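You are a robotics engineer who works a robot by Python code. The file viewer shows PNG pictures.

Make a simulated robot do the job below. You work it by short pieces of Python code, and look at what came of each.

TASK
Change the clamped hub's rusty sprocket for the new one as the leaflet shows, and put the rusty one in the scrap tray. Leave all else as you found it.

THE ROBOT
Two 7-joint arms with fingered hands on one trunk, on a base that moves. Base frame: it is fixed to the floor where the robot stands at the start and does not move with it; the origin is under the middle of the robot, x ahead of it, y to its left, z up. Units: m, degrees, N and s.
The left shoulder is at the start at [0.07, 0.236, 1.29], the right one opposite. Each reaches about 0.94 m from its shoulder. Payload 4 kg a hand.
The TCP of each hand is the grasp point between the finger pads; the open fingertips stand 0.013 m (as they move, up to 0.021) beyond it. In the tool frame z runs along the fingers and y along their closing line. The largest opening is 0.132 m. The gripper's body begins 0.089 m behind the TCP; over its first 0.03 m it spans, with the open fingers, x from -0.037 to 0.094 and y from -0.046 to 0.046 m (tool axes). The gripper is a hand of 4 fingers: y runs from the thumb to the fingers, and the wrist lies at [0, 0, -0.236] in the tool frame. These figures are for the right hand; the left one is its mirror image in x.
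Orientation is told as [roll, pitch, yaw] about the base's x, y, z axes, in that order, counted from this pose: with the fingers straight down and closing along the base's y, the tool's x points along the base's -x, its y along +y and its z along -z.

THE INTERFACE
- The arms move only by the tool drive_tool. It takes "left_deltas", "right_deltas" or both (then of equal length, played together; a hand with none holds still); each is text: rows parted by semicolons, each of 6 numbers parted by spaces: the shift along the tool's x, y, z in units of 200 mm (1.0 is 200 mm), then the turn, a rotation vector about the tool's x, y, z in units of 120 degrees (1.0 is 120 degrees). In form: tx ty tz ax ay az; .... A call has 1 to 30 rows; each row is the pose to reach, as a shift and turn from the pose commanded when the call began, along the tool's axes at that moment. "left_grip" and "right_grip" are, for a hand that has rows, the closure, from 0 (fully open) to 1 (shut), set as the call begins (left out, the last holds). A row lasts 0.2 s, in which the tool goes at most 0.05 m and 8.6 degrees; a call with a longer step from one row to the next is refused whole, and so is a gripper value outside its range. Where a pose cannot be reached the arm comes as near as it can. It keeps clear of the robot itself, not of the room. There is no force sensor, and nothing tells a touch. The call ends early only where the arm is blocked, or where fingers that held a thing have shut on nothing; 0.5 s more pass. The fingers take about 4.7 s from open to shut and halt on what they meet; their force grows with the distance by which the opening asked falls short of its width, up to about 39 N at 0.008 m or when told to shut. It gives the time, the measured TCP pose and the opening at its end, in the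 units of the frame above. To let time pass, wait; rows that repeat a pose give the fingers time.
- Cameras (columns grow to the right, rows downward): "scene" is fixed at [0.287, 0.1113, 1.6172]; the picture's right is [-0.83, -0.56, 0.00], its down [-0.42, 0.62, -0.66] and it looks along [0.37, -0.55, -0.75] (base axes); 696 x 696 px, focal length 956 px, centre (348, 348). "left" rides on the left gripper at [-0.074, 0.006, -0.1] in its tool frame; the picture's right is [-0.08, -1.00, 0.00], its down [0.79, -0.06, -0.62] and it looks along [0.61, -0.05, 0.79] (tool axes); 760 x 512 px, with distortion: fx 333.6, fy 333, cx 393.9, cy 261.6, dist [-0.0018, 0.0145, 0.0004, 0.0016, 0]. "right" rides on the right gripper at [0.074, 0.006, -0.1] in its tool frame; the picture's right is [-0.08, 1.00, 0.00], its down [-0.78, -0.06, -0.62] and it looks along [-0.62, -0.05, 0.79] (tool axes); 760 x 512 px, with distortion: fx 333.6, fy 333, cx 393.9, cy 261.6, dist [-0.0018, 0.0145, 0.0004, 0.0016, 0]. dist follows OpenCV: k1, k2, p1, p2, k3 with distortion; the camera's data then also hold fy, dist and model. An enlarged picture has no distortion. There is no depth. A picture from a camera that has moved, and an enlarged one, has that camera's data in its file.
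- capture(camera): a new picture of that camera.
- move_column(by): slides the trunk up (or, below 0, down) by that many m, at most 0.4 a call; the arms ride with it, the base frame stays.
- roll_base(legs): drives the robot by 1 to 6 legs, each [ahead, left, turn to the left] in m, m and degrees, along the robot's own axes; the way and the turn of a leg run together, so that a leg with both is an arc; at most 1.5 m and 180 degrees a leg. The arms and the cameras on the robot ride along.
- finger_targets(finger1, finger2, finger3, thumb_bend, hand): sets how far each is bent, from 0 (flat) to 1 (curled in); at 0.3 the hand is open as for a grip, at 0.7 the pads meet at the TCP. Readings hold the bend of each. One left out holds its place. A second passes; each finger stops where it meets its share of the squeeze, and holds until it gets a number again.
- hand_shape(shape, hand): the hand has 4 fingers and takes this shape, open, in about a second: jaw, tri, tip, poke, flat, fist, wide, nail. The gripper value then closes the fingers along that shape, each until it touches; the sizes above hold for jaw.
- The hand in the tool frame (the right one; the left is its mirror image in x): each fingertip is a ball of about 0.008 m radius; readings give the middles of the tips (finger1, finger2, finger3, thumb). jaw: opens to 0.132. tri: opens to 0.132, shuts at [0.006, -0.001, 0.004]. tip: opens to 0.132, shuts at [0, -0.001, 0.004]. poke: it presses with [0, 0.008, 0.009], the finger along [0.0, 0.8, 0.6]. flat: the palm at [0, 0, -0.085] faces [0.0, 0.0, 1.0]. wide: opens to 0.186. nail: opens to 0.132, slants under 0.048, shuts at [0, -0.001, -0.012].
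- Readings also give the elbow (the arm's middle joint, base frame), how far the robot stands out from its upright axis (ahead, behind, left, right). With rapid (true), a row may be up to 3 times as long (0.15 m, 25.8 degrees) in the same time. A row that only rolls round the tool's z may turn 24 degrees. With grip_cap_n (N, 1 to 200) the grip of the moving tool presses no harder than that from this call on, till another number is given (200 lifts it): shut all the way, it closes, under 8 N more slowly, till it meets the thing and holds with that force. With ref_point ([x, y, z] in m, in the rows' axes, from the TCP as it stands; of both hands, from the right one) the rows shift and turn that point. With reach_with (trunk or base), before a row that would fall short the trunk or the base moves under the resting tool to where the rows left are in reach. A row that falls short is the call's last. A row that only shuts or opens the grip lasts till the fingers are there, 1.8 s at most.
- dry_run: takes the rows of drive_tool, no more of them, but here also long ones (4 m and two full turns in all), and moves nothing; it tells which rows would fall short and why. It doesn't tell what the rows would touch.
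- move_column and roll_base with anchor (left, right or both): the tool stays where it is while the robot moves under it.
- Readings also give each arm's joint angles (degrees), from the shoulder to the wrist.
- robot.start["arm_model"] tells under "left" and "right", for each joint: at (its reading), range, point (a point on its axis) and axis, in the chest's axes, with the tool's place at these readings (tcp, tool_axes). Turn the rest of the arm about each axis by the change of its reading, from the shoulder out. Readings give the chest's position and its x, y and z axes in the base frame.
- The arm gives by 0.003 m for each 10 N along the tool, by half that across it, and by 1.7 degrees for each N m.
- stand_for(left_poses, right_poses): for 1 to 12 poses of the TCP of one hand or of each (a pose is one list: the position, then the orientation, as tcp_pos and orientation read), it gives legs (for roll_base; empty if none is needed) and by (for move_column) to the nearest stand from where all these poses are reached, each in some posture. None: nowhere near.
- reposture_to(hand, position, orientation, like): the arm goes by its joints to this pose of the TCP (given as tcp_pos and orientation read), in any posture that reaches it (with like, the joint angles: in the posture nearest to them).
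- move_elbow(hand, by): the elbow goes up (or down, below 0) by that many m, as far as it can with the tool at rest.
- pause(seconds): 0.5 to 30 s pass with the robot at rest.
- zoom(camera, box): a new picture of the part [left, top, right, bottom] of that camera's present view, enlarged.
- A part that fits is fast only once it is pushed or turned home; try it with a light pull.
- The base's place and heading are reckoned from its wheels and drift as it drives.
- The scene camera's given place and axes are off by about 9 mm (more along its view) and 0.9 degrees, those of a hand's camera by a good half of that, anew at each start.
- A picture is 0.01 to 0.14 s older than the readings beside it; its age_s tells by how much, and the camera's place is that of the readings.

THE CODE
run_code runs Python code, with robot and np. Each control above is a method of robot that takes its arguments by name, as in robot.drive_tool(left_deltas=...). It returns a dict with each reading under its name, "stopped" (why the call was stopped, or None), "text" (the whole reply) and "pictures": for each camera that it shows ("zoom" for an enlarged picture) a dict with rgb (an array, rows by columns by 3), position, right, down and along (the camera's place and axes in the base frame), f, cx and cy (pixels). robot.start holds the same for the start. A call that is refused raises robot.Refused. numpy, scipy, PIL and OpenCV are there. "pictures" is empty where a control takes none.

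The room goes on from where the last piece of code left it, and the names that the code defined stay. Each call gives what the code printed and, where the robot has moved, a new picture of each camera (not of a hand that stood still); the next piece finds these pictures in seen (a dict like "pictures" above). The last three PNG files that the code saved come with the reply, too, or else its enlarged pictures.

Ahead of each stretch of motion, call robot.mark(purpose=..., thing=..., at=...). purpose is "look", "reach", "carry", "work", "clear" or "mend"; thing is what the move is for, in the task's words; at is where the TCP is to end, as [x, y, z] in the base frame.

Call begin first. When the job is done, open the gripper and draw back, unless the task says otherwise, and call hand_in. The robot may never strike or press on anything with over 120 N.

Request:
begin()

```text
The code runs in /workdir/runs/start0.
time: 0.0
left_tcp_pos: [0.5555, -0.0623, 1.0555]
left_orientation: [0.1, 0.1, 0.0]
left_opening: 0.132
left_shape: jaw
left_bend: [0.3, 0.3, 0.3, 0.3]
left_fingertips: [[-0.0232, 0.074, 0.0049], [-0.0005, 0.0744, 0.005], [0.0222, 0.0747, 0.0048], [-0.0003, -0.076, 0.0035]]
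left_joint angles: [113.8, -4.5, -112.7, 73.1, -73.2, 29.7, -102.8]
left_elbow: [0.3909, 0.1786, 1.4153]
right_tcp_pos: [0.3858, -0.5749, 1.0197]
right_orientation: [0.2, 0.1, 0.0]
right_opening: 0.1319
right_shape: jaw
right_bend: [0.3, 0.3, 0.3, 0.3]
right_fingertips: [[0.0232, 0.0744, 0.0052], [0.0007, 0.0739, 0.005], [-0.0232, 0.074, 0.0052], [0.0006, -0.0746, 0.0037]]
right_joint angles: [-3.1, 113.3, -12.7, 103.8, -68.8, 18.7, 15.4]
right_elbow: [0.1084, -0.5586, 1.418]
trunk travel left (down, up): [-0.769, 0.171]
robot x, y, heading: [-0.0012, 0.0012, 0.1]
stands out: [0.657, 0.288, 0.295, 0.662]
chest position: [0.0039, -0.0021, 1.2897]
chest axes: [[1.0, 0.0, -0.0032], [0.0, 1.0, 0.0024], [0.0032, -0.0024, 1.0]]
at 0 s; pictures: scene, right, left
```

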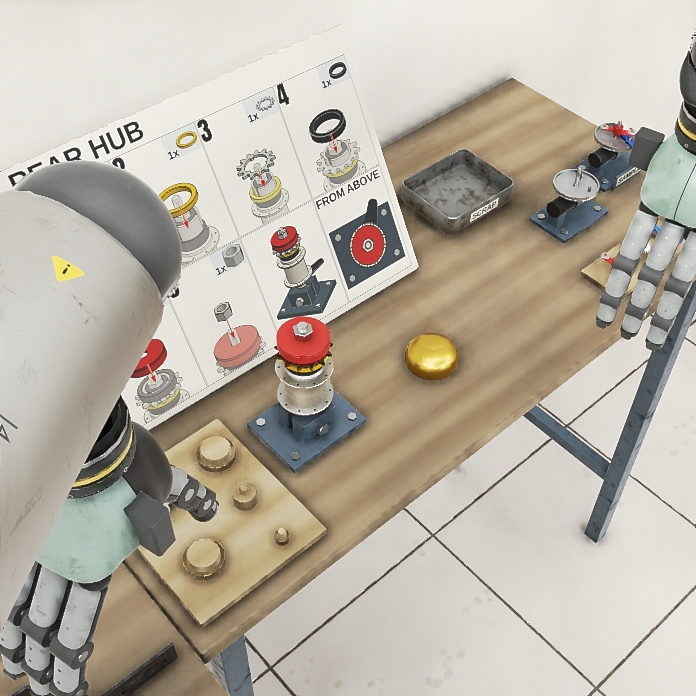

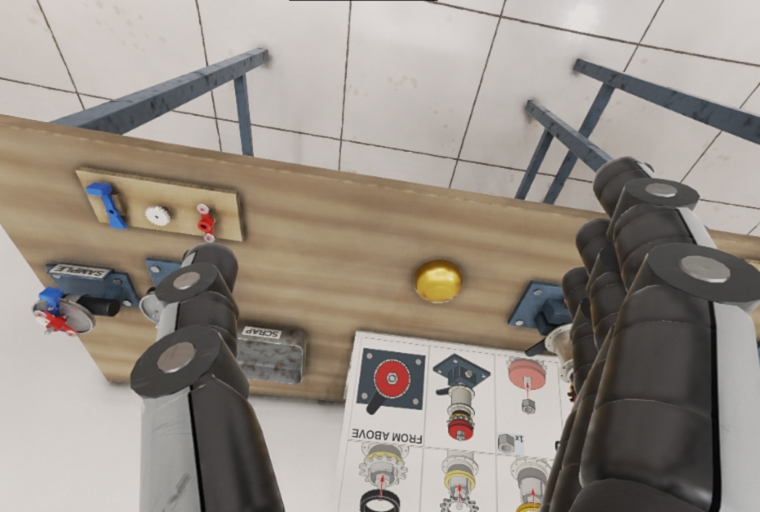

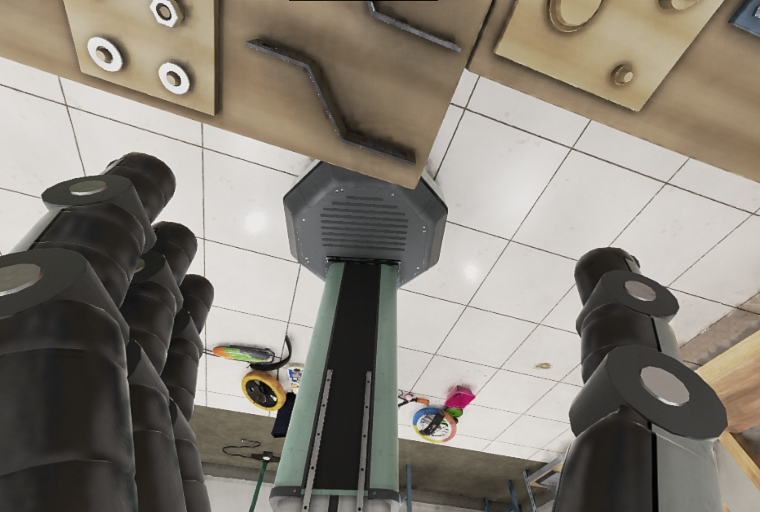

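```python
print(robot.start.keys())
print(robot.start['arm_model'])
for k,v in robot.start['pictures'].items():
    print(k,{a:b for a,b in v.items() if a!='rgb'})
from PIL import Image
def z(cam,box,name):
    r=robot.zoom(camera=cam,box=box)
    p=r['pictures']['zoom']
    Image.fromarray(p['rgb']).save(name)
    return p
p1=z('scene',[130,20,430,320],'a.png')
p2=z('scene',[110,200,370,460],'b.png')
p3=z('scene',[240,305,370,435],'c.png')
print({a:b for a,b in p3.items() if a!='rgb'}, p3['rgb'].shape)
```

```text
dict_keys(['stopped', 'text', 'time', 'left_tcp_pos', 'left_orientation', 'left_opening', 'left_shape', 'left_bend', 'left_fingertips', 'left_joint angles', 'left_elbow', 'right_tcp_pos', 'right_orientation', 'right_opening', 'right_shape', 'right_bend', 'right_fingertips', 'right_joint angles', 'right_elbow', 'trunk travel left (down, up)', 'robot x, y, heading', 'stands out', 'chest position', 'chest axes', 'pictures', 'arm_model'])
{'left': {'at': [113.82, -4.49, -112.71, 73.11, -73.23, 29.67, -102.78], 'range': [[-66.0, 170.0], [-23.0, 147.0], [-147.0, 147.0], [2.0, 144.0], [-84.0, 84.0], [-115.0, 115.0], [-172.0, 172.0]], 'point': [[0.0659, 0.1653, 0.0001], [0.0659, 0.2385, -0.0001], [0.1608, 0.2305, 0.0422], [0.3851, 0.1828, 0.1289], [0.5102, -0.0642, 0.0758], [0.5484, -0.0559, 0.0077], [0.5487, -0.0561, -0.0473]], 'axis': [[0.0, -1.0, 0.0024], [-0.4068, 0.0022, 0.9135], [-0.9107, 0.0773, -0.4057], [0.4028, 0.3829, -0.8313], [-0.845, -0.1935, -0.4986], [-0.2206, 0.9754, -0.0047], [-0.005, 0.0037, 1.0]], 'slides': [False, False, False, False, False, False, False], 'tcp': [0.5496, -0.0568, -0.2286], 'tool_axes': [[-1.0, 0.0006, -0.005], [0.0006, 1.0, -0.0037], [0.005, -0.0037, -1.0]]}, 'right': {'at': [-3.08, 113.25, -12.7, 103.82, -68.79, 18.69, 15.39],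 'range': [[-66.0, 170.0], [-23.0, 147.0], [-147.0, 147.0], [2.0, 144.0], [-84.0, 84.0], [-115.0, 115.0], [-172.0, 172.0]], 'point': [[0.0659, -0.1592, 0.0009], [0.0659, -0.2325, 0.001], [0.068, -0.3281, 0.0423], [0.1031, -0.554, 0.1309], [0.3719, -0.545, 0.0463], [0.379, -0.5695, -0.0279], [0.3792, -0.5697, -0.0829]], 'axis': [[0.0, -1.0, 0.0024], [-0.9987, 0.0001, 0.0506], [0.02, -0.9179, 0.3964], [0.2649, 0.3872, 0.8831], [0.2497, -0.9122, 0.325], [0.9641, 0.2654, 0.0041], [0.0052, -0.0036, -1.0]], 'slides': [False, False, False, False, False, False, False], 'tcp': [0.3802, -0.5704, -0.2643], 'tool_axes': [[-1.0, 0.0, -0.0052], [0.0, 1.0, -0.0036], [0.0052, -0.0036, -1.0]]}}
scene {'position': array([0.287 , 0.1113, 1.6172]), 'right': array([-0.8277, -0.5611,  0.    ]), 'down': array([-0.4214,  0.6216, -0.6604]), 'along': array([ 0.3706, -0.5466, -0.7509]), 'f': 956.1, 'cx': 348.0, 'cy': 348.0, 'age_s': 0.028}
right {'position': array([ 0.3132, -0.5704,  1.1202]), 'right': array([0.0775, 0.997 , 0.0014]), 'down': array([ 0.7857, -0.0619,  0.6155]), 'along': array([ 0.6138, -0.0466, -0.7881]), 'f': 333.6, 'cx': 393.9, 'cy': 261.6, 'fy': 333.0, 'dist': array([-0.0018,  0.0145,  0.0004,  0.0016,  0.    ]), 'model': 'radial', 'age_s': 0.052}
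left {'position': array([ 0.6299, -0.0579,  1.1548]), 'right': array([ 7.73e-02, -9.97e-01, -7.00e-04]), 'down': array([-0.7842, -0.0613,  0.6174]), 'along': array([-0.6157, -0.0472, -0.7866]), 'f': 333.6, 'cx': 393.9, 'cy': 261.6, 'fy': 333.0, 'dist': array([-0.0018,  0.0145,  0.0004,  0.0016,  0.    ]), 'model': 'radial', 'age_s': 0.025}
{'position': array([0.287 , 0.1113, 1.6172]), 'right': array([-0.8277, -0.5611,  0.    ]), 'down': array([-0.4214,  0.6216, -0.6604]), 'along': array([ 0.3706, -0.5466, -0.7509]), 'f': 5118.9, 'cx': 578.2, 'cy': 230.2, 'age_s': 0.028} (696, 696, 3)
at 0 s; pictures: a.png, b.png, c.png
```

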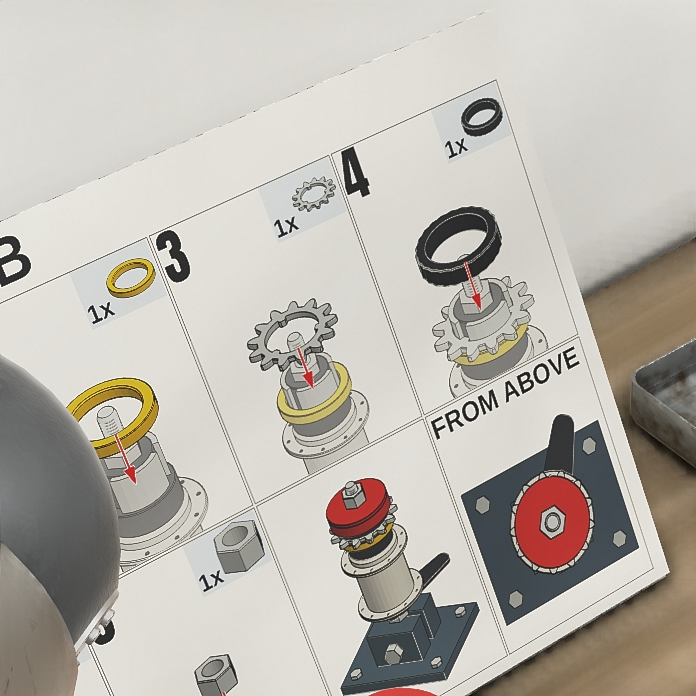

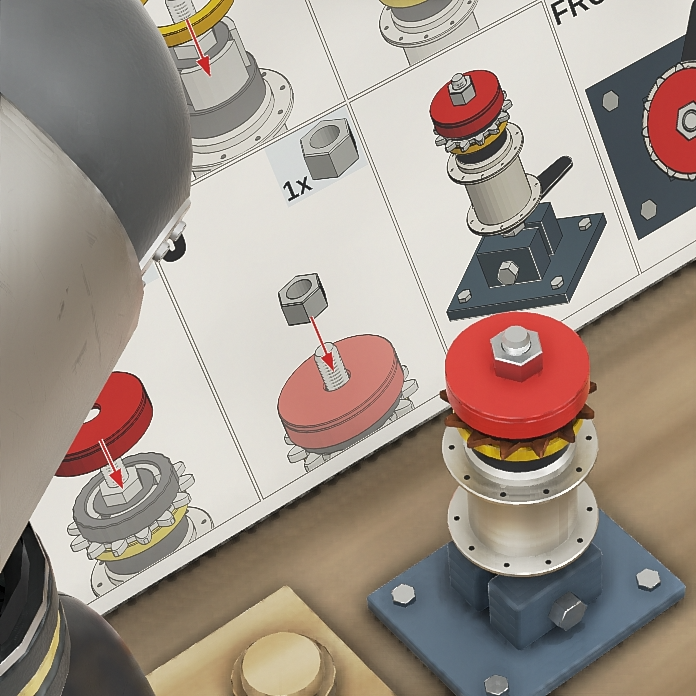

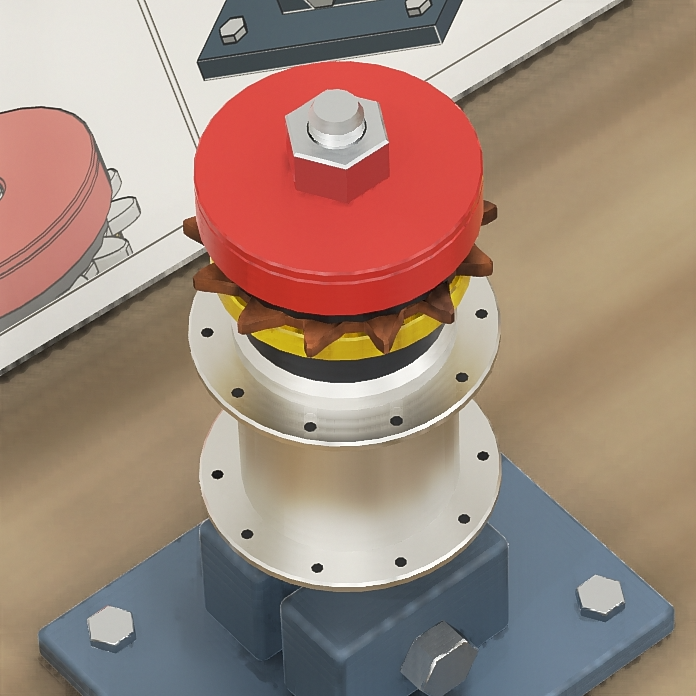

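```python
p1=z('scene',[90,400,340,650],'a.png')
p2=z('right',[330,250,600,512],'b.png')
p3=z('scene',[380,100,696,416],'c.png')
```

```text
at 0 s; pictures: a.png, b.png, c.png
```

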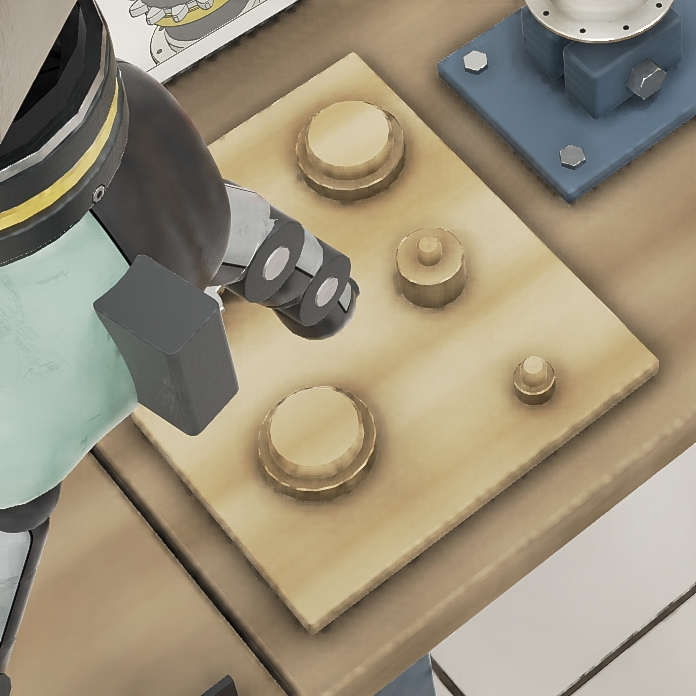

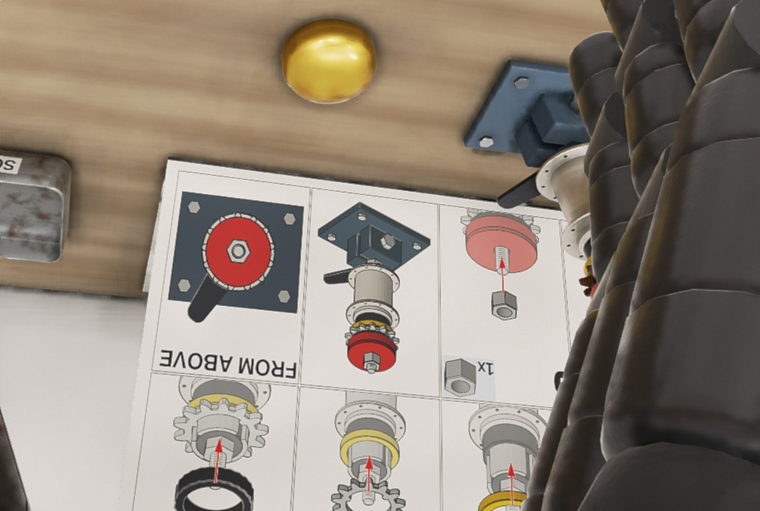

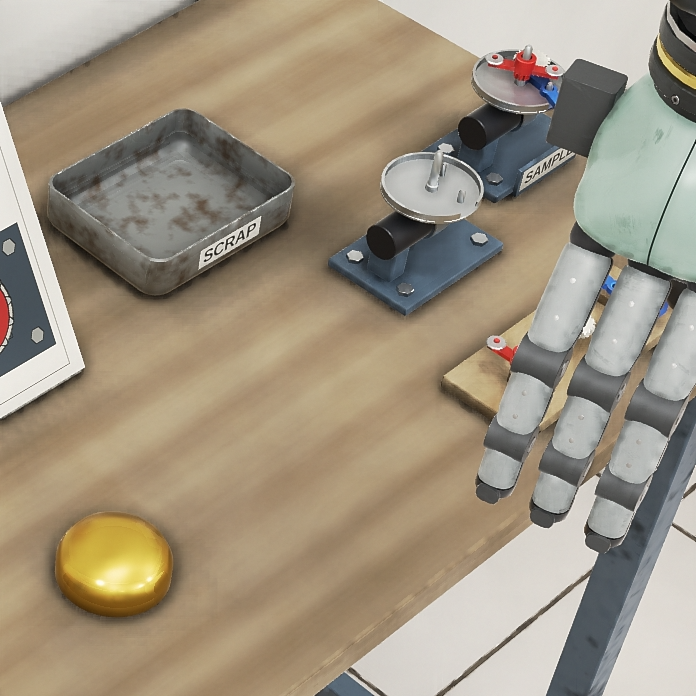

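```python
import cv2
from scipy.spatial.transform import Rotation as Rot
def ray(p,u,v):
    if 'dist' in p and p.get('dist') is not None:
        K=np.array([[p['f'],0,p['cx']],[0,p.get('fy',p['f']),p['cy']],[0,0,1]])
        x,y=cv2.undistortPoints(np.array([[[u,v]]],float),K,np.array(p['dist']))[0,0]
    else:
        x=(u-p['cx'])/p['f']; y=(v-p['cy'])/p.get('fy',p['f'])
    d=np.array(p['along'])+x*np.array(p['right'])+y*np.array(p['down'])
    return np.array(p['position']),d/np.linalg.norm(d)
def onz(p,u,v,zz):
    o,d=ray(p,u,v); return o+d*(zz-o[2])/d[2]
def tri(*obs):
    A=np.zeros((3,3));b=np.zeros(3);rs=[]
    for p,u,v in obs:
        o,d=ray(p,u,v);M=np.eye(3)-np.outer(d,d);A+=M;b+=M@o;rs.append((o,M))
    X=np.linalg.solve(A,b)
    return X,[float(np.linalg.norm(M@(X-o))) for o,M in rs]
def proj(p,X):
    d=np.array(X,float)-np.array(p['position'])
    c=np.stack([d@np.array(p['right']),d@np.array(p['down']),d@np.array(p['along'])],-1)
    if 'dist' in p and p.get('dist') is not None:
        K=np.array([[p['f'],0,p['cx']],[0,p.get('fy',p['f']),p['cy']],[0,0,1]])
        r=cv2.projectPoints(c.reshape(-1,1,3),np.zeros(3),np.zeros(3),K,np.array(p['dist']))[0]
        return r.reshape(c.shape[:-1]+(2,))
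    return np.stack([p['cx']+p['f']*c[...,0]/c[...,2],p['cy']+p.get('fy',p['f'])*c[...,1]/c[...,2]],-1)
np.set_printoptions(precision=4,suppress=True,linewidth=150)
S0=robot.start['pictures']['scene'];R0=robot.start['pictures']['right'];L0=robot.start['pictures']['left']
print('bell',tri((S0,432,354),(R0,438,280)))
print('leaflet corner',tri((S0,418,268),(R0,356,331)))
print('board corner',tri((S0,326,529),(L0,638,110)))
print('small peg',tri((S0,282,533),(L0,627,77)))
print('bellboard corner',tri((S0,581,272),(R0,243,241)))
pa=z('left',[460,0,760,200],'a.png')
pb=z('right',[480,260,620,400],'b.png')
pc=z('scene',[235,365,375,485],'c.png')
```

```text
bell (array([ 0.6083, -0.5354,  0.79  ]), [0.002270013832982597, 0.0022700138329823706])
leaflet corner (array([ 0.7022, -0.6571,  0.784 ]), [0.001963614908985099, 0.001963614908984877])
board corner (array([ 0.5669, -0.2678,  0.8385]), [0.008883217919871938, 0.008883217919871884])
small peg (array([ 0.5925, -0.2354,  0.8533]), [0.009381941405859493, 0.009381941405859346])
bellboard corner (array([ 0.533 , -0.7757,  0.774 ]), [0.002060245117602858, 0.002060245117602693])
at 0 s; pictures: a.png, b.png, c.png
```

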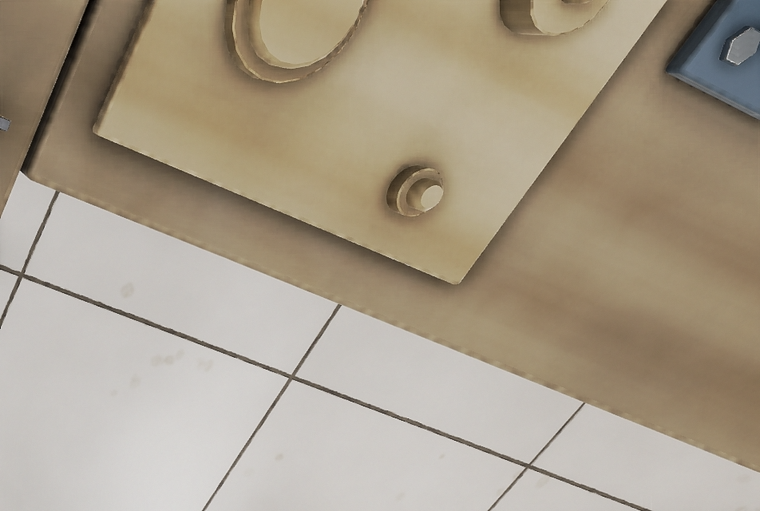

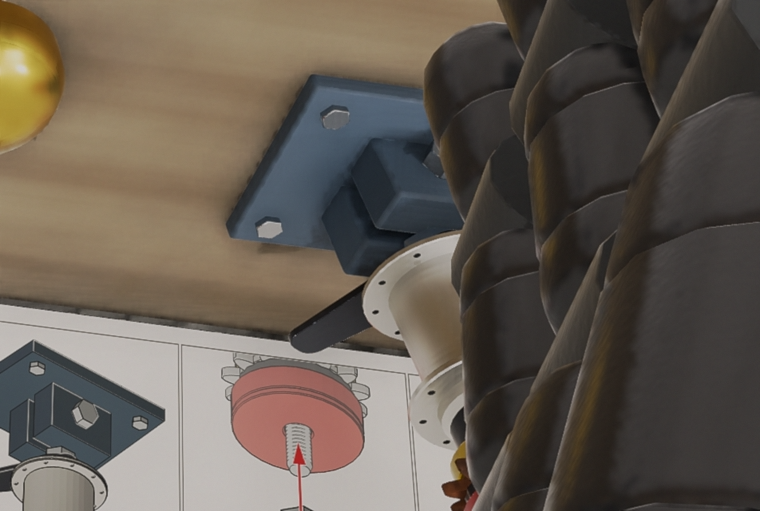

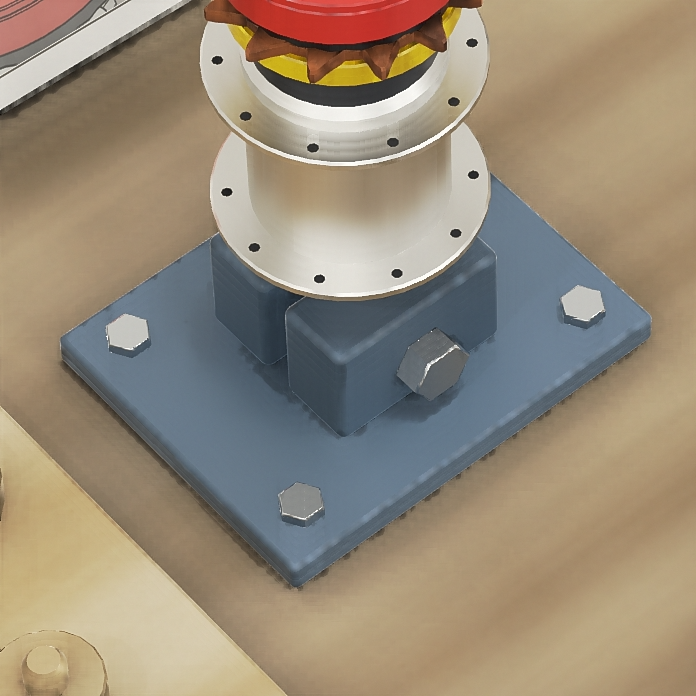

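```python
for zt in (0.77,0.80):
    print('zt',zt)
    for n,(u,v),h in [('hubbase',(307,425),0.008),('pegA',(216,451),0.03),('pegcap',(244,490),0.03),('pegnut',(282,533),0.03),('pegB',(203,555),0.03),('hidden',(140,500),0.03),('scrap',(458,190),0.01),('bell',(432,356),0.015),('edge1',(205,660),0),('edge2',(600,350),0),('leafletR',(418,270),0),('leafletL',(150,432),0)]:
        print(n,onz(S0,u,v,zt+h))
    print('left table corner',onz(L0,417,189,zt),onz(L0,0,56,zt), 'board corner',onz(L0,638,110,zt+0.01),onz(S0,326,529,zt+0.01))
R00=np.diag([-1.,1,-1])
def RR(o): return Rot.from_euler('xyz',o,degrees=True).as_matrix()@R00
def OO(R): return Rot.from_matrix(R@R00).as_euler('xyz',degrees=True)
print(robot.stand_for(right_poses=[[0.66,-0.39,0.9,0,0,0],[0.66,-0.39,1.0,0,0,0],[0.75,-0.22,0.81,0,0,0],[0.66,-0.18,0.81,0,0,0],[0.72,-0.78,0.83,0,0,0]])['text'])
```

```text
zt 0.77
hubbase [ 0.6754 -0.3818  0.778 ]
pegA [ 0.7239 -0.2885  0.8   ]
pegcap [ 0.6701 -0.2672  0.8   ]
pegnut [ 0.609  -0.2492  0.8   ]
pegB [ 0.6572 -0.1876  0.8   ]
hidden [ 0.7488 -0.1997  0.8   ]
scrap [ 0.7371 -0.82    0.78  ]
bell [ 0.6108 -0.5386  0.785 ]
edge1 [ 0.5999 -0.1165  0.77  ]
edge2 [ 0.4577 -0.6694  0.77  ]
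leafletR [ 0.7056 -0.6646  0.77  ]
leafletL [ 0.8159 -0.2823  0.77  ]
left table corner [ 0.4464 -0.1008  0.77  ] [0.5516 0.319  0.77  ] board corner [ 0.5577 -0.3187  0.78  ] [ 0.5832 -0.2863  0.78  ]
zt 0.8
hubbase [ 0.6615 -0.3642  0.808 ]
pegA [ 0.7078 -0.2738  0.83  ]
pegcap [ 0.6561 -0.2533  0.83  ]
pegnut [ 0.5972 -0.2359  0.83  ]
pegB [ 0.6436 -0.1766  0.83  ]
hidden [ 0.7319 -0.1883  0.83  ]
scrap [ 0.7209 -0.7866  0.81  ]
bell [ 0.5992 -0.5151  0.815 ]
edge1 [ 0.5888 -0.1084  0.8   ]
edge2 [ 0.4516 -0.6417  0.8   ]
leafletR [ 0.6908 -0.6372  0.8   ]
leafletL [ 0.7972 -0.2683  0.8   ]
left table corner [ 0.4607 -0.0975  0.8   ] [0.5577 0.2896 0.8   ] board corner [ 0.5635 -0.2978  0.81  ] [ 0.5726 -0.2721  0.81  ]
legs: [[0.225, -0.3, 0.0]]
by: -0.1
at 0 s; pictures: scene
```

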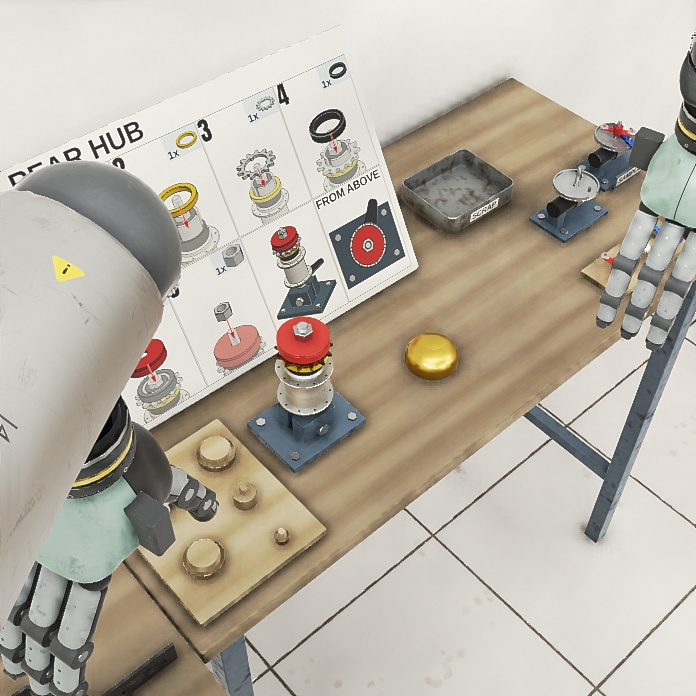

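```python
p1=z('scene',[210,125,320,235],'a.png')
p2=z('scene',[275,95,385,205],'b.png')
p3=z('scene',[235,55,355,135],'c.png')
print('legs',onz(R0,530,103,0),onz(R0,580,65,0),onz(R0,266,53,0), onz(S0,593,540,0))
AM=robot.start['arm_model']
def fk(side,q):
    m=AM[side]; T=np.eye(4); el=None
    for i in range(7):
        a=np.array(m['axis'][i]);a=a/np.linalg.norm(a);p=np.array(m['point'][i])
        if i==3: el=T[:3,:3]@p+T[:3,3]
        R=Rot.from_rotvec(a*np.radians(q[i]-m['at'][i])).as_matrix()
        Ti=np.eye(4);Ti[:3,:3]=R;Ti[:3,3]=p-R@p
        T=T@Ti
    return T[:3,:3]@np.array(m['tcp'])+T[:3,3], T[:3,:3]@np.array(m['tool_axes']).T, el
from scipy.optimize import least_squares
def ik(side,pos,R,chest,q0):
    rg=np.array(AM[side]['range'])
    def f(q):
        p,Rq,e=fk(side,q)
        return np.r_[(p+chest-pos)*1000,Rot.from_matrix(Rq@R.T).as_rotvec()*300,(q-q0)*0.02]
    s=least_squares(f,np.clip(q0,rg[:,0]+1,rg[:,1]-1),bounds=(rg[:,0],rg[:,1]))
    return s.x.round(0),round(float(np.linalg.norm(s.fun[:6])),1),fk(side,s.x)[2]+chest
for ch in ([0.17,-0.2,1.29],[0.15,-0.2,1.19]):
    ch=np.array(ch);print(ch)
    for n,p,y in [('hub',[.67,-.38,.92],110),('hubup',[.67,-.38,1.0],110),('new',[.745,-.2,.81],110),('nut',[.61,-.25,.81],110),('scrap',[.735,-.81,.82],70)]:
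        print(n,ik('right',np.array(p),RR([0,0,y]),ch,np.array(robot.start['right_joint angles'])))
```

```text
legs [ 0.5952 -0.168   0.    ] [ 0.5039 -0.0424  0.    ] [ 0.4014 -0.943   0.    ] [ 0.4222 -0.9239  0.    ]
[ 0.17 -0.2   1.29]
hub (array([-66., 147.,  46., 110., -53.,   9., -37.]), 21.2, array([ 0.5217, -0.6025,  1.396 ]))
hubup (array([-63., 147.,  56., 109., -66.,  16., -37.]), 0.0, array([ 0.5158, -0.5994,  1.415 ]))
new (array([-66., 147.,  41., 113., -32.,   3., -35.]), 203.1, array([ 0.5215, -0.6041,  1.3938]))
nut (array([-66., 147.,  37., 124., -34.,  -3., -30.]), 140.1, array([ 0.5212, -0.6054,  1.3923]))
scrap (array([-66., 137.,  -3.,  73., -13.,  29., -29.]), 60.2, array([ 0.4794, -0.6704,  1.3666]))
[ 0.15 -0.2   1.19]
hub (array([-65., 147.,  62., 104., -71.,  17., -41.]), 0.0, array([ 0.4994, -0.5982,  1.3084]))
hubup (array([-58., 147.,  66., 103., -78.,  25., -44.]), 0.1, array([ 0.4817, -0.5973,  1.3451]))
new (array([-66., 147.,  52., 109., -43.,   8., -34.]), 163.3, array([ 0.5018, -0.6007,  1.2987]))
nut (array([-66., 147.,  52., 122., -48.,   3., -26.]), 93.1, array([ 0.5018, -0.6008,  1.2986]))
scrap (array([-66., 143.,  -7.,  61., -10.,  47., -24.]), 14.1, array([ 0.481 , -0.6423,  1.2765]))
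at 0 s; pictures: a.png, b.png, c.png
```

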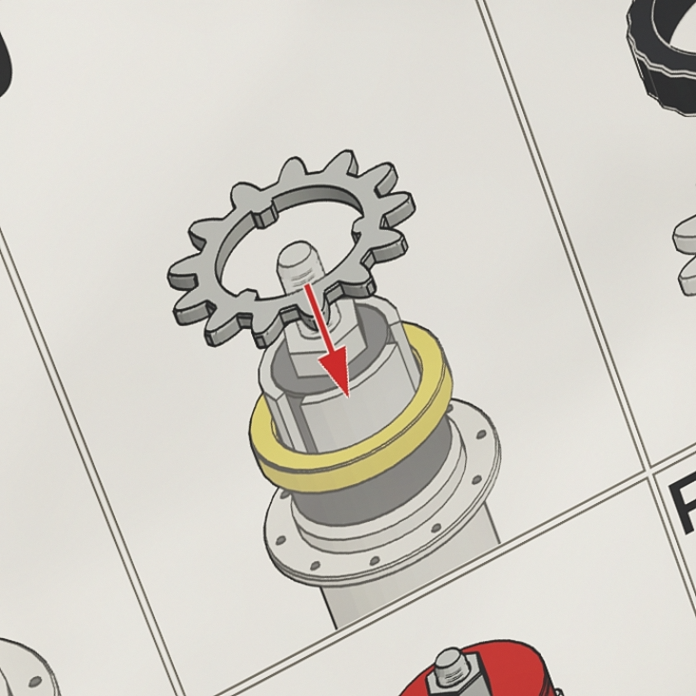

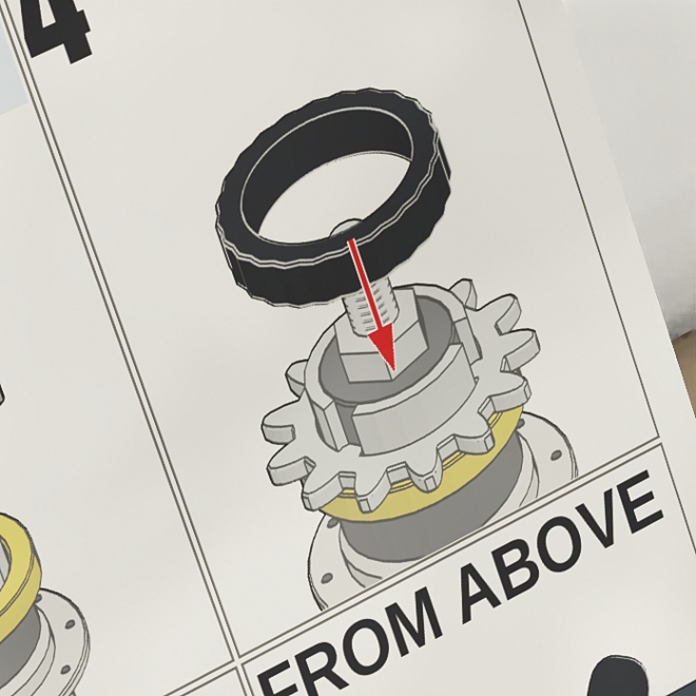

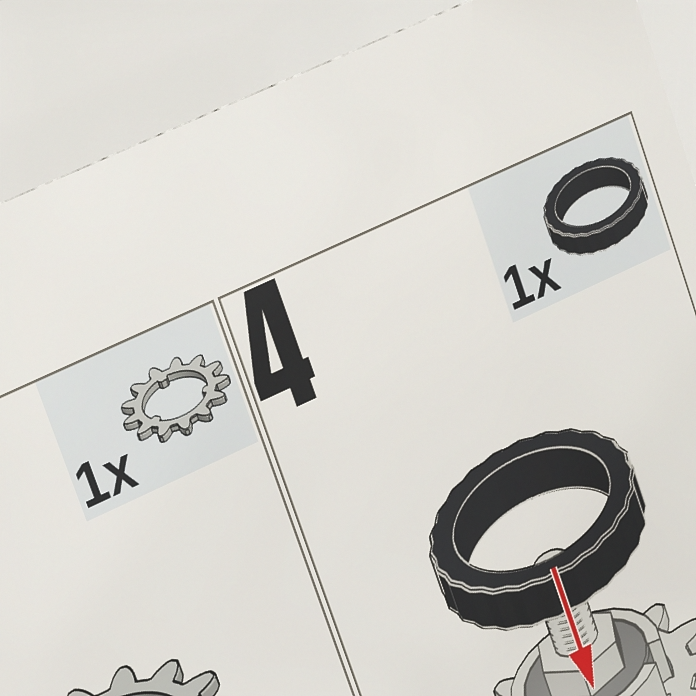

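```python
qn=np.array([80,45,-70,90,-55,30,-40.])
for ch in ([0.17,-0.2,1.29],[0.15,-0.2,1.19],[0.17,-0.2,1.24],[0.13,-0.12,1.24]):
    ch=np.array(ch);print(ch)
    for n,p,y in [('hub',[.67,-.38,.92],110),('hubup',[.67,-.38,1.0],110),('new',[.745,-.2,.81],110),('nut',[.61,-.25,.81],110),('scrap',[.735,-.81,.82],70)]:
        print(n,ik('right',np.array(p),RR([0,0,y]),ch,qn))
print(fk('right',np.array(robot.start['right_joint angles'])))
```

```text
[ 0.17 -0.2   1.29]
hub (array([ 87.,  38., -96., 102., -83.,  -4., -46.]), 0.0, array([ 0.5291, -0.6206,  1.2732]))
hubup (array([ 100.,   38., -100.,  106.,  -84.,    7.,  -42.]), 0.0, array([ 0.5248, -0.6219,  1.3396]))
new (array([  81.,    0., -109.,   57.,  -69.,    3.,  -51.]), 0.0, array([ 0.5773, -0.4038,  1.2254]))
nut (array([  76.,   19., -103.,   97.,  -74.,  -15.,  -32.]), 0.0, array([ 0.5637, -0.5154,  1.2053]))
scrap (array([  82.,   43., -134.,   32.,  -54.,   36.,  -67.]), 0.0, array([ 0.5   , -0.6533,  1.2346]))
[ 0.15 -0.2   1.19]
hub (array([ 104.,   36., -102.,  102.,  -84.,   10.,  -45.]), 0.0, array([ 0.5077, -0.612 ,  1.2569]))
hubup (array([ 118.,   34., -108.,  102.,  -84.,   22.,  -45.]), 0.0, array([ 0.4892, -0.6032,  1.3246]))
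new (array([  91.,    1., -107.,   61.,  -76.,    9.,  -50.]), 0.0, array([ 0.5639, -0.4095,  1.1871]))
nut (array([ 87.,  20., -98., 103., -81.,  -5., -28.]), 0.0, array([ 0.5524, -0.5218,  1.1693]))
scrap (array([  95.,   43., -140.,   34.,  -64.,   39.,  -71.]), 0.0, array([ 0.4864, -0.6527,  1.193 ]))
[ 0.17 -0.2   1.24]
hub (array([ 95.,  38., -98., 105., -84.,   3., -43.]), 0.0, array([ 0.5277, -0.6223,  1.2627]))
hubup (array([ 109.,   37., -103.,  107.,  -84.,   14.,  -41.]), 0.0, array([ 0.5159, -0.6191,  1.333 ]))
new (array([  85.,    2., -107.,   63.,  -73.,    4.,  -48.]), 0.0, array([ 0.5825, -0.4168,  1.2053]))
nut (array([  81.,   20., -101.,  103.,  -78.,  -11.,  -28.]), 0.0, array([ 0.5686, -0.5212,  1.1856]))
scrap (array([  88.,   47., -126.,   36.,  -65.,   29.,  -74.]), 0.0, array([ 0.4912, -0.6687,  1.2145]))
[ 0.13 -0.12  1.24]
hub (array([ 95.,  44., -99.,  95., -84.,   3., -59.]), 0.0, array([ 0.4654, -0.5729,  1.2621]))
hubup (array([ 111.,   43., -109.,   98.,  -84.,   15.,  -57.]), 0.0, array([ 0.4553, -0.567 ,  1.3324]))
new (array([  86.,    9., -109.,   60.,  -71.,    7.,  -58.]), 0.0, array([ 0.5423, -0.3789,  1.2094]))
nut (array([  81.,   31., -100.,  100.,  -77.,  -10.,  -41.]), 0.0, array([ 0.5064, -0.503 ,  1.19  ]))
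scrap (array([  80.,   39., -147.,   13.,  -46.,   54.,  -65.]), 35.9, array([ 0.4682, -0.5572,  1.1663]))
(array([ 0.3801, -0.5707, -0.2641]), array([[-1.    ,  0.0005,  0.0048],
       [ 0.0005,  1.    , -0.0044],
       [-0.0048, -0.0044, -1.    ]]), array([ 0.1032, -0.5539,  0.1312]))
at 0 s; pictures: none, as the robot has not moved
```

```python
from scipy.spatial.transform import Slerp
CMD={s:(np.array(robot.start[s+'_tcp_pos'],float),RR(robot.start[s+'_orientation'])) for s in ('left','right')}
last=robot.start
def sync(r,sides=('left','right')):
    for s in sides: CMD[s]=(np.array(r[s+'_tcp_pos'],float),RR(r[s+'_orientation']))
def seg(a,b,step=0.04,ang=7.5,n=None,ease=False):
    (p0,Ra),(p1,Rb)=a,b
    p0=np.array(p0,float);p1=np.array(p1,float)
    rv=Rot.from_matrix(Ra.T@Rb).as_rotvec()
    if n is None: n=max(1,int(np.ceil(max(np.linalg.norm(p1-p0)/step,np.degrees(np.linalg.norm(rv))/ang)*(1.3 if ease else 1))))
    out=[]
    for i in range(1,n+1):
        t=i/n
        if ease: t=0.5*t+0.5*(3*t*t-2*t**3)
        out.append((p0+(p1-p0)*t,Ra@Rot.from_rotvec(rv*t).as_matrix()))
    return out
def rows(side,poses):
    p0,Ra=CMD[side]
    return '; '.join(' '.join('%.6f'%x for x in np.r_[Ra.T@(p-p0)/0.2,np.degrees(Rot.from_matrix(Ra.T@R).as_rotvec())/120]) for p,R in poses)
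def show(r,side='right'):
    print('t',r['time'],'stopped',r['stopped'],'pos',r[side+'_tcp_pos'],'ori',r[side+'_orientation'],'open',r[side+'_opening'],'\n  bend',r[side+'_bend'],'tips',r[side+'_fingertips'],'\n  q',r[side+'_joint angles'],'cmd',CMD[side][0],OO(CMD[side][1]).round(1),'chest',r['chest position'])
def go(side,poses,grip=None,quiet=False,**kw):
    global last
    a={side+'_deltas':rows(side,poses)}
    if grip is not None: a[side+'_grip']=grip
    r=robot.drive_tool(**a,**kw); last=r
    CMD[side]=poses[-1]
    if r['stopped']:
        print(r['text']); sync(r,(side,))
    if not quiet: show(r,side)
    return r
def dry(side,poses):
    print(robot.dry_run(**{side+'_deltas':rows(side,poses)})['text'])
shift=np.array([0.16,-0.21,-0.06])
Lp=np.array([0.56,-0.02,0.935])-shift
print(ik('left',Lp,RR([0,45,107]),np.array([0.004,-0.002,1.29]),np.array(robot.start['left_joint angles'])))
PL=seg(CMD['left'],(Lp,RR([0,45,107])),ease=True)
print(len(PL));dry('left',PL)
```

```text
(array([ 104.,   86., -121.,  134.,  -37.,   10.,  -26.]), 0.0, array([0.1237, 0.5811, 1.2863]))
20
every row is in reach
left fingertips at the last pose, as now bent (base frame): [[0.325, 0.182, 0.976], [0.33, 0.167, 0.993], [0.335, 0.151, 1.009], [0.473, 0.211, 0.994]]
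at 0 s; pictures: scene
```

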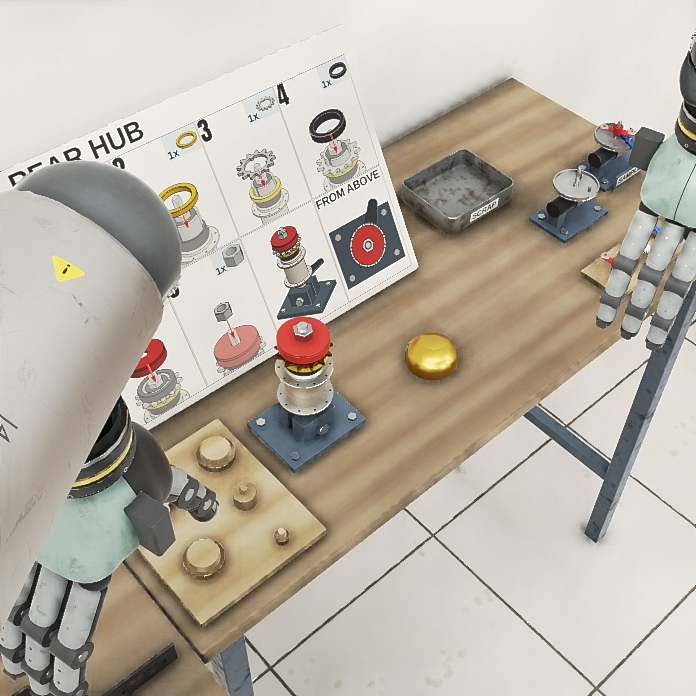

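```python
robot.mark(purpose='look',thing='leaflet and new sprocket',at=Lp.tolist())
r=go('left',PL)
print(r['pictures'].keys())
```

```text
t 5.1 stopped None pos [0.4001, 0.1916, 0.9956] ori [0.2, 45.0, 107.2] open 0.132 
  bend [0.3, 0.3, 0.3, 0.3] tips [[-0.0232, 0.074, 0.0049], [-0.0005, 0.0744, 0.005], [0.0222, 0.0747, 0.0048], [-0.0003, -0.076, 0.0035]] 
  q [83.7, 87.2, -98.8, 134.6, -39.3, 10.4, -26.7] cmd [0.4   0.19  0.995] [ -0.  45. 107.] chest [0.0031, -0.0006, 1.2888]
dict_keys([])
at 5 s; pictures: scene, left
```

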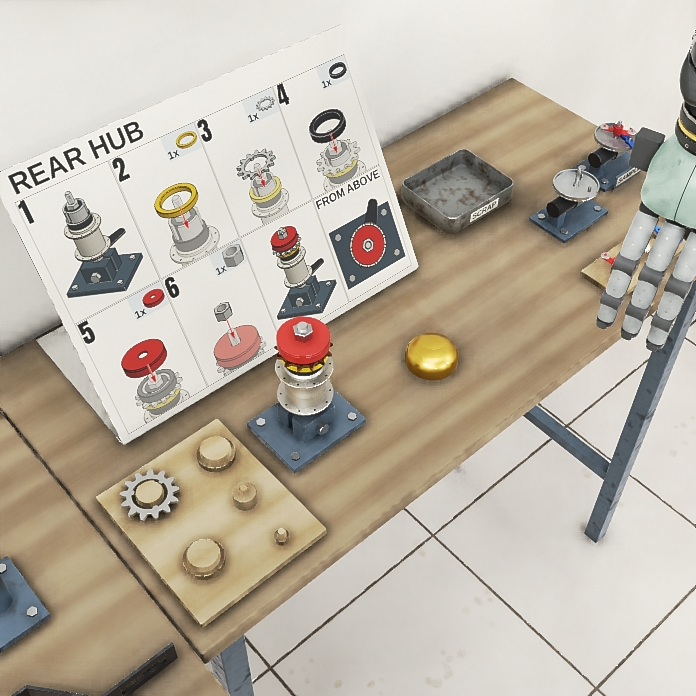

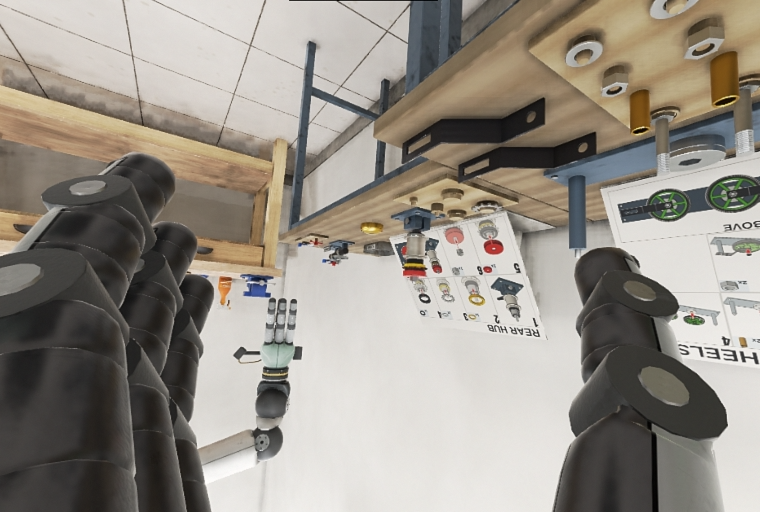

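```python
S1=seen['scene'];L1=seen['left']
for n,(u,v) in [('postbase',(577,178)),('corner',(374,133)),('board',(530,42)),('stud',(660,118))]: print(n,onz(L1,u,v,0.785))
pb_=onz(L1,577,178,0.79)
for h in (0.85,0.9,0.95): print(h,proj(L1,[pb_[0],pb_[1],h]))
print('bench foot',onz(L1,280,140,0),'table leg',onz(L1,311,42,0))
print('hub nut',tri((S1,303,326),(L1,415,281)))
print('bell',tri((S1,432,354),(L1,372,228)))
print('board corner',tri((S1,326,529),(L1,395,196)))
p1=z('scene',[100,455,200,555],'a.png')
p2=z('scene',[10,160,280,440],'b.png')
p3=z('left',[350,190,490,290],'c.png')
```

```text
postbase [ 0.8317 -0.1072  0.785 ]
corner [ 0.4705 -0.1142  0.785 ]
board [0.5474 0.0951 0.785 ]
stud [0.7615 0.0644 0.785 ]
0.85 [577.2692 212.8165]
0.9 [577.533  242.5034]
0.95 [577.8332 272.8498]
bench foot [ 0.3187 -1.9216  0.    ] table leg [ 0.414  -0.9736  0.    ]
hub nut (array([ 0.6546, -0.3621,  0.9664]), [0.0031489387284384875, 0.0031489387284384836])
bell (array([ 0.5912, -0.5074,  0.8285]), [0.0040980814366650044, 0.004098081436664858])
board corner (array([ 0.566 , -0.2702,  0.8154]), [0.004570267251876141, 0.0045702672518757445])
at 5 s; pictures: a.png, b.png, c.png
```

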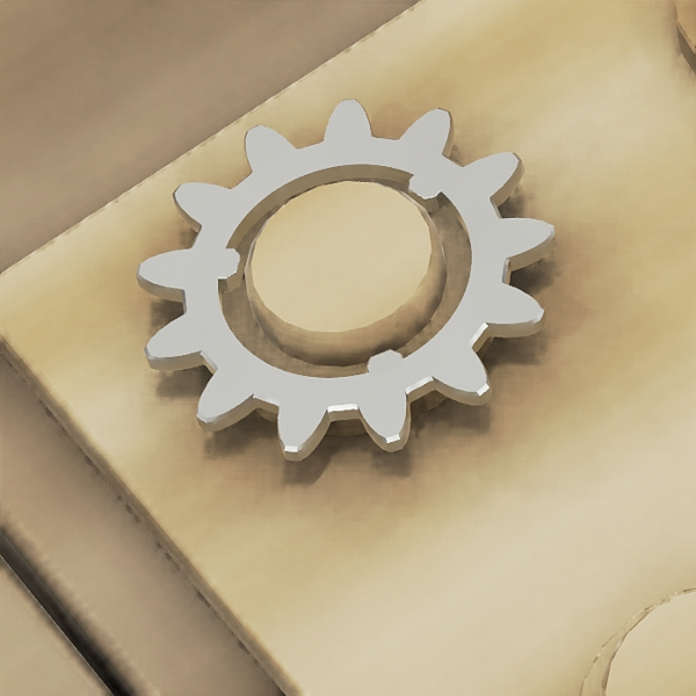

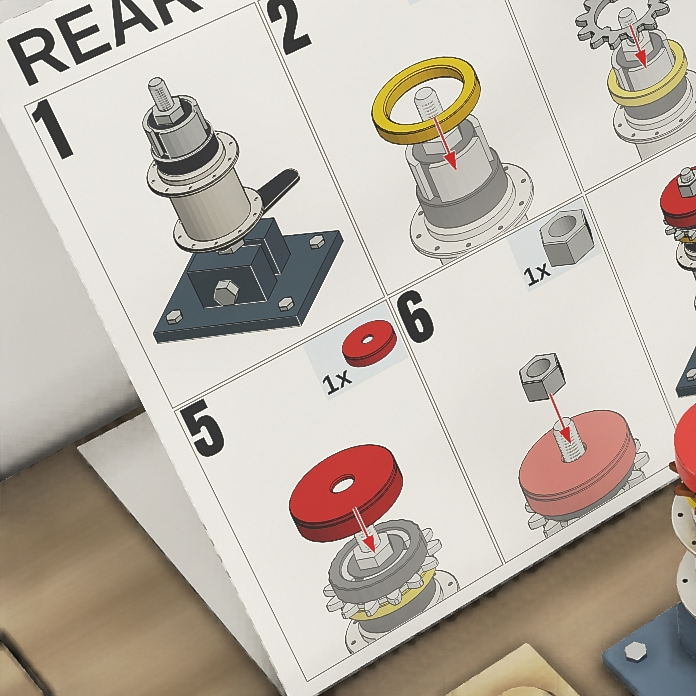

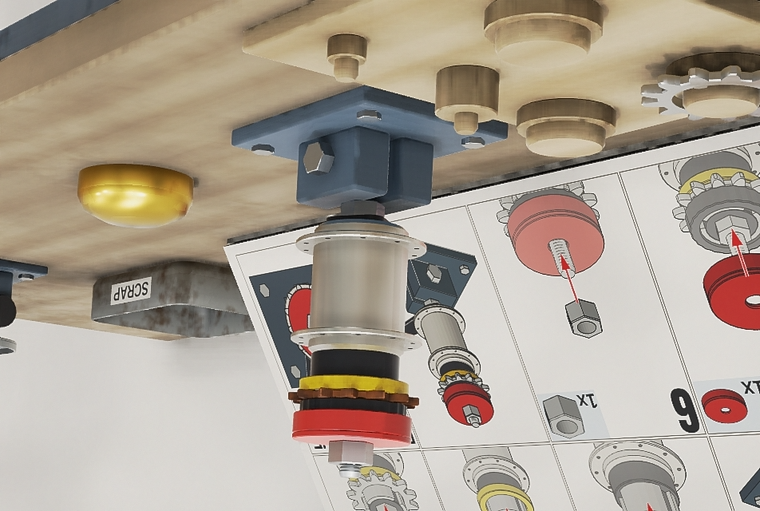

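```python
robot.mark(purpose='reach',thing='hub nut',at=[0.546,-0.785,1.02])
r=robot.roll_base(legs=[[0.16,-0.21,0]])
print(r['text']); sync(r); last=r
```

```text
time: 7.6
left_tcp_pos: [0.5542, -0.0168, 0.9959]
left_orientation: [0.2, 45.1, 107.1]
left_opening: 0.132
left_shape: jaw
left_bend: [0.3, 0.3, 0.3, 0.3]
left_fingertips: [[-0.0232, 0.074, 0.0049], [-0.0005, 0.0744, 0.005], [0.0222, 0.0747, 0.0048], [-0.0003, -0.076, 0.0035]]
left_joint angles: [83.7, 87.3, -98.8, 134.7, -39.3, 10.4, -26.7]
left_elbow: [0.273, 0.3737, 1.2804]
right_tcp_pos: [0.5405, -0.7817, 1.0193]
right_orientation: [0.2, 0.1, -0.1]
right_opening: 0.1319
right_shape: jaw
right_bend: [0.3, 0.3, 0.3, 0.3]
right_fingertips: [[0.0232, 0.0744, 0.0052], [0.0007, 0.0739, 0.005], [-0.0232, 0.074, 0.0052], [0.0006, -0.0746, 0.0037]]
right_joint angles: [-3.6, 113.2, -12.5, 103.3, -68.7, 18.9, 15.1]
right_elbow: [0.2648, -0.7615, 1.4167]
trunk travel left (down, up): [-0.769, 0.171]
robot x, y, heading: [0.1528, -0.2061, -0.1]
stands out: [0.488, 0.288, 0.651, 0.662]
chest position: [0.1585, -0.2071, 1.2889]
chest axes: [[1.0, -0.0014, -0.0022], [0.0014, 1.0, 0.0007], [0.0022, -0.0007, 1.0]]
at 8 s; pictures: scene, right, left
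```

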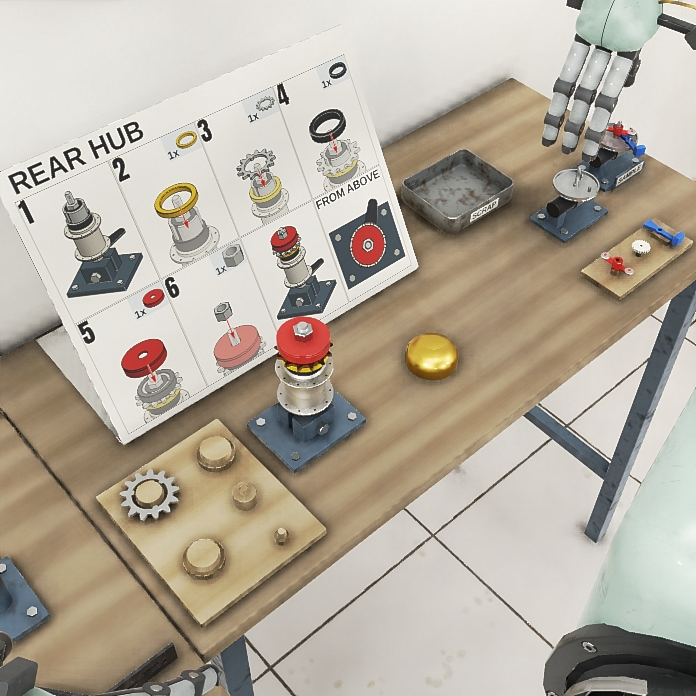

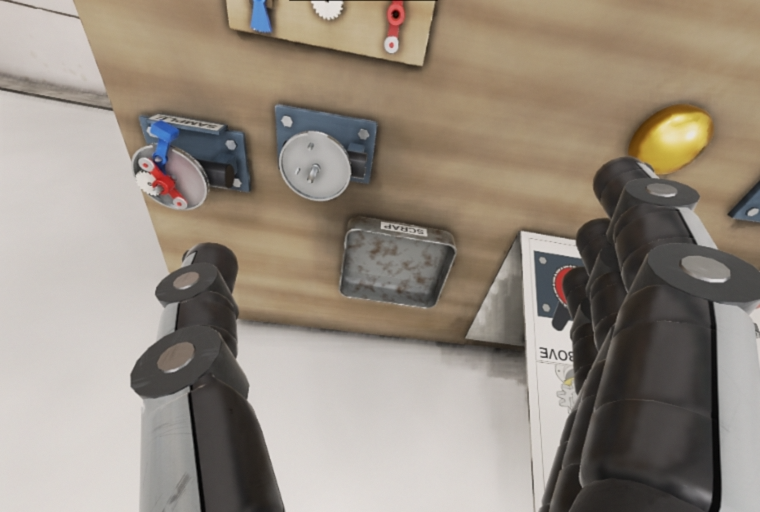

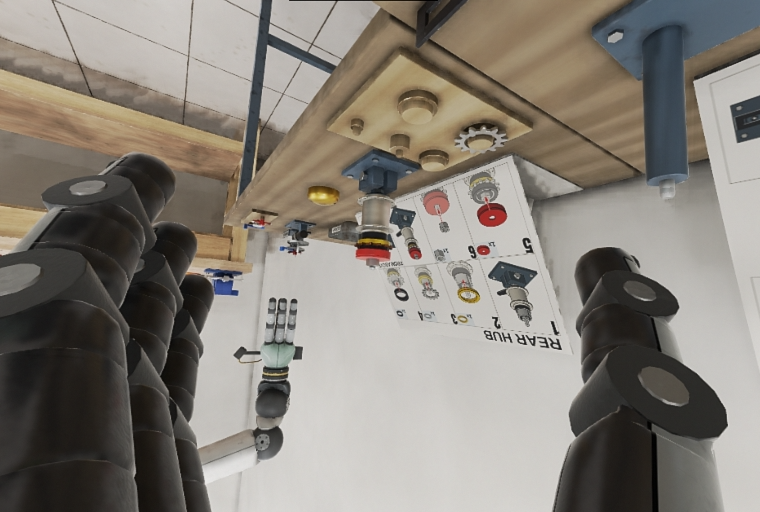

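```python
S2=seen['scene'];L2=seen['left'];R2=seen['right']
LH0=z('left',[310,190,437,275],'a.png')
LP0=z('left',[320,70,520,205],'b.png')
SH0=z('scene',[246,305,362,421],'c.png')
print({a:b for a,b in LH0.items() if a!='rgb'})
```

```text
{'position': array([0.5125, 0.099 , 1.0141]), 'right': array([ 0.9373,  0.3439, -0.0566]), 'down': array([ 0.0945, -0.0948,  0.991 ]), 'along': array([ 0.3355, -0.9342, -0.1213]), 'f': 1995.2, 'cx': 502.4, 'cy': 429.7, 'age_s': 0.056}
at 8 s; pictures: a.png, b.png, c.png
```

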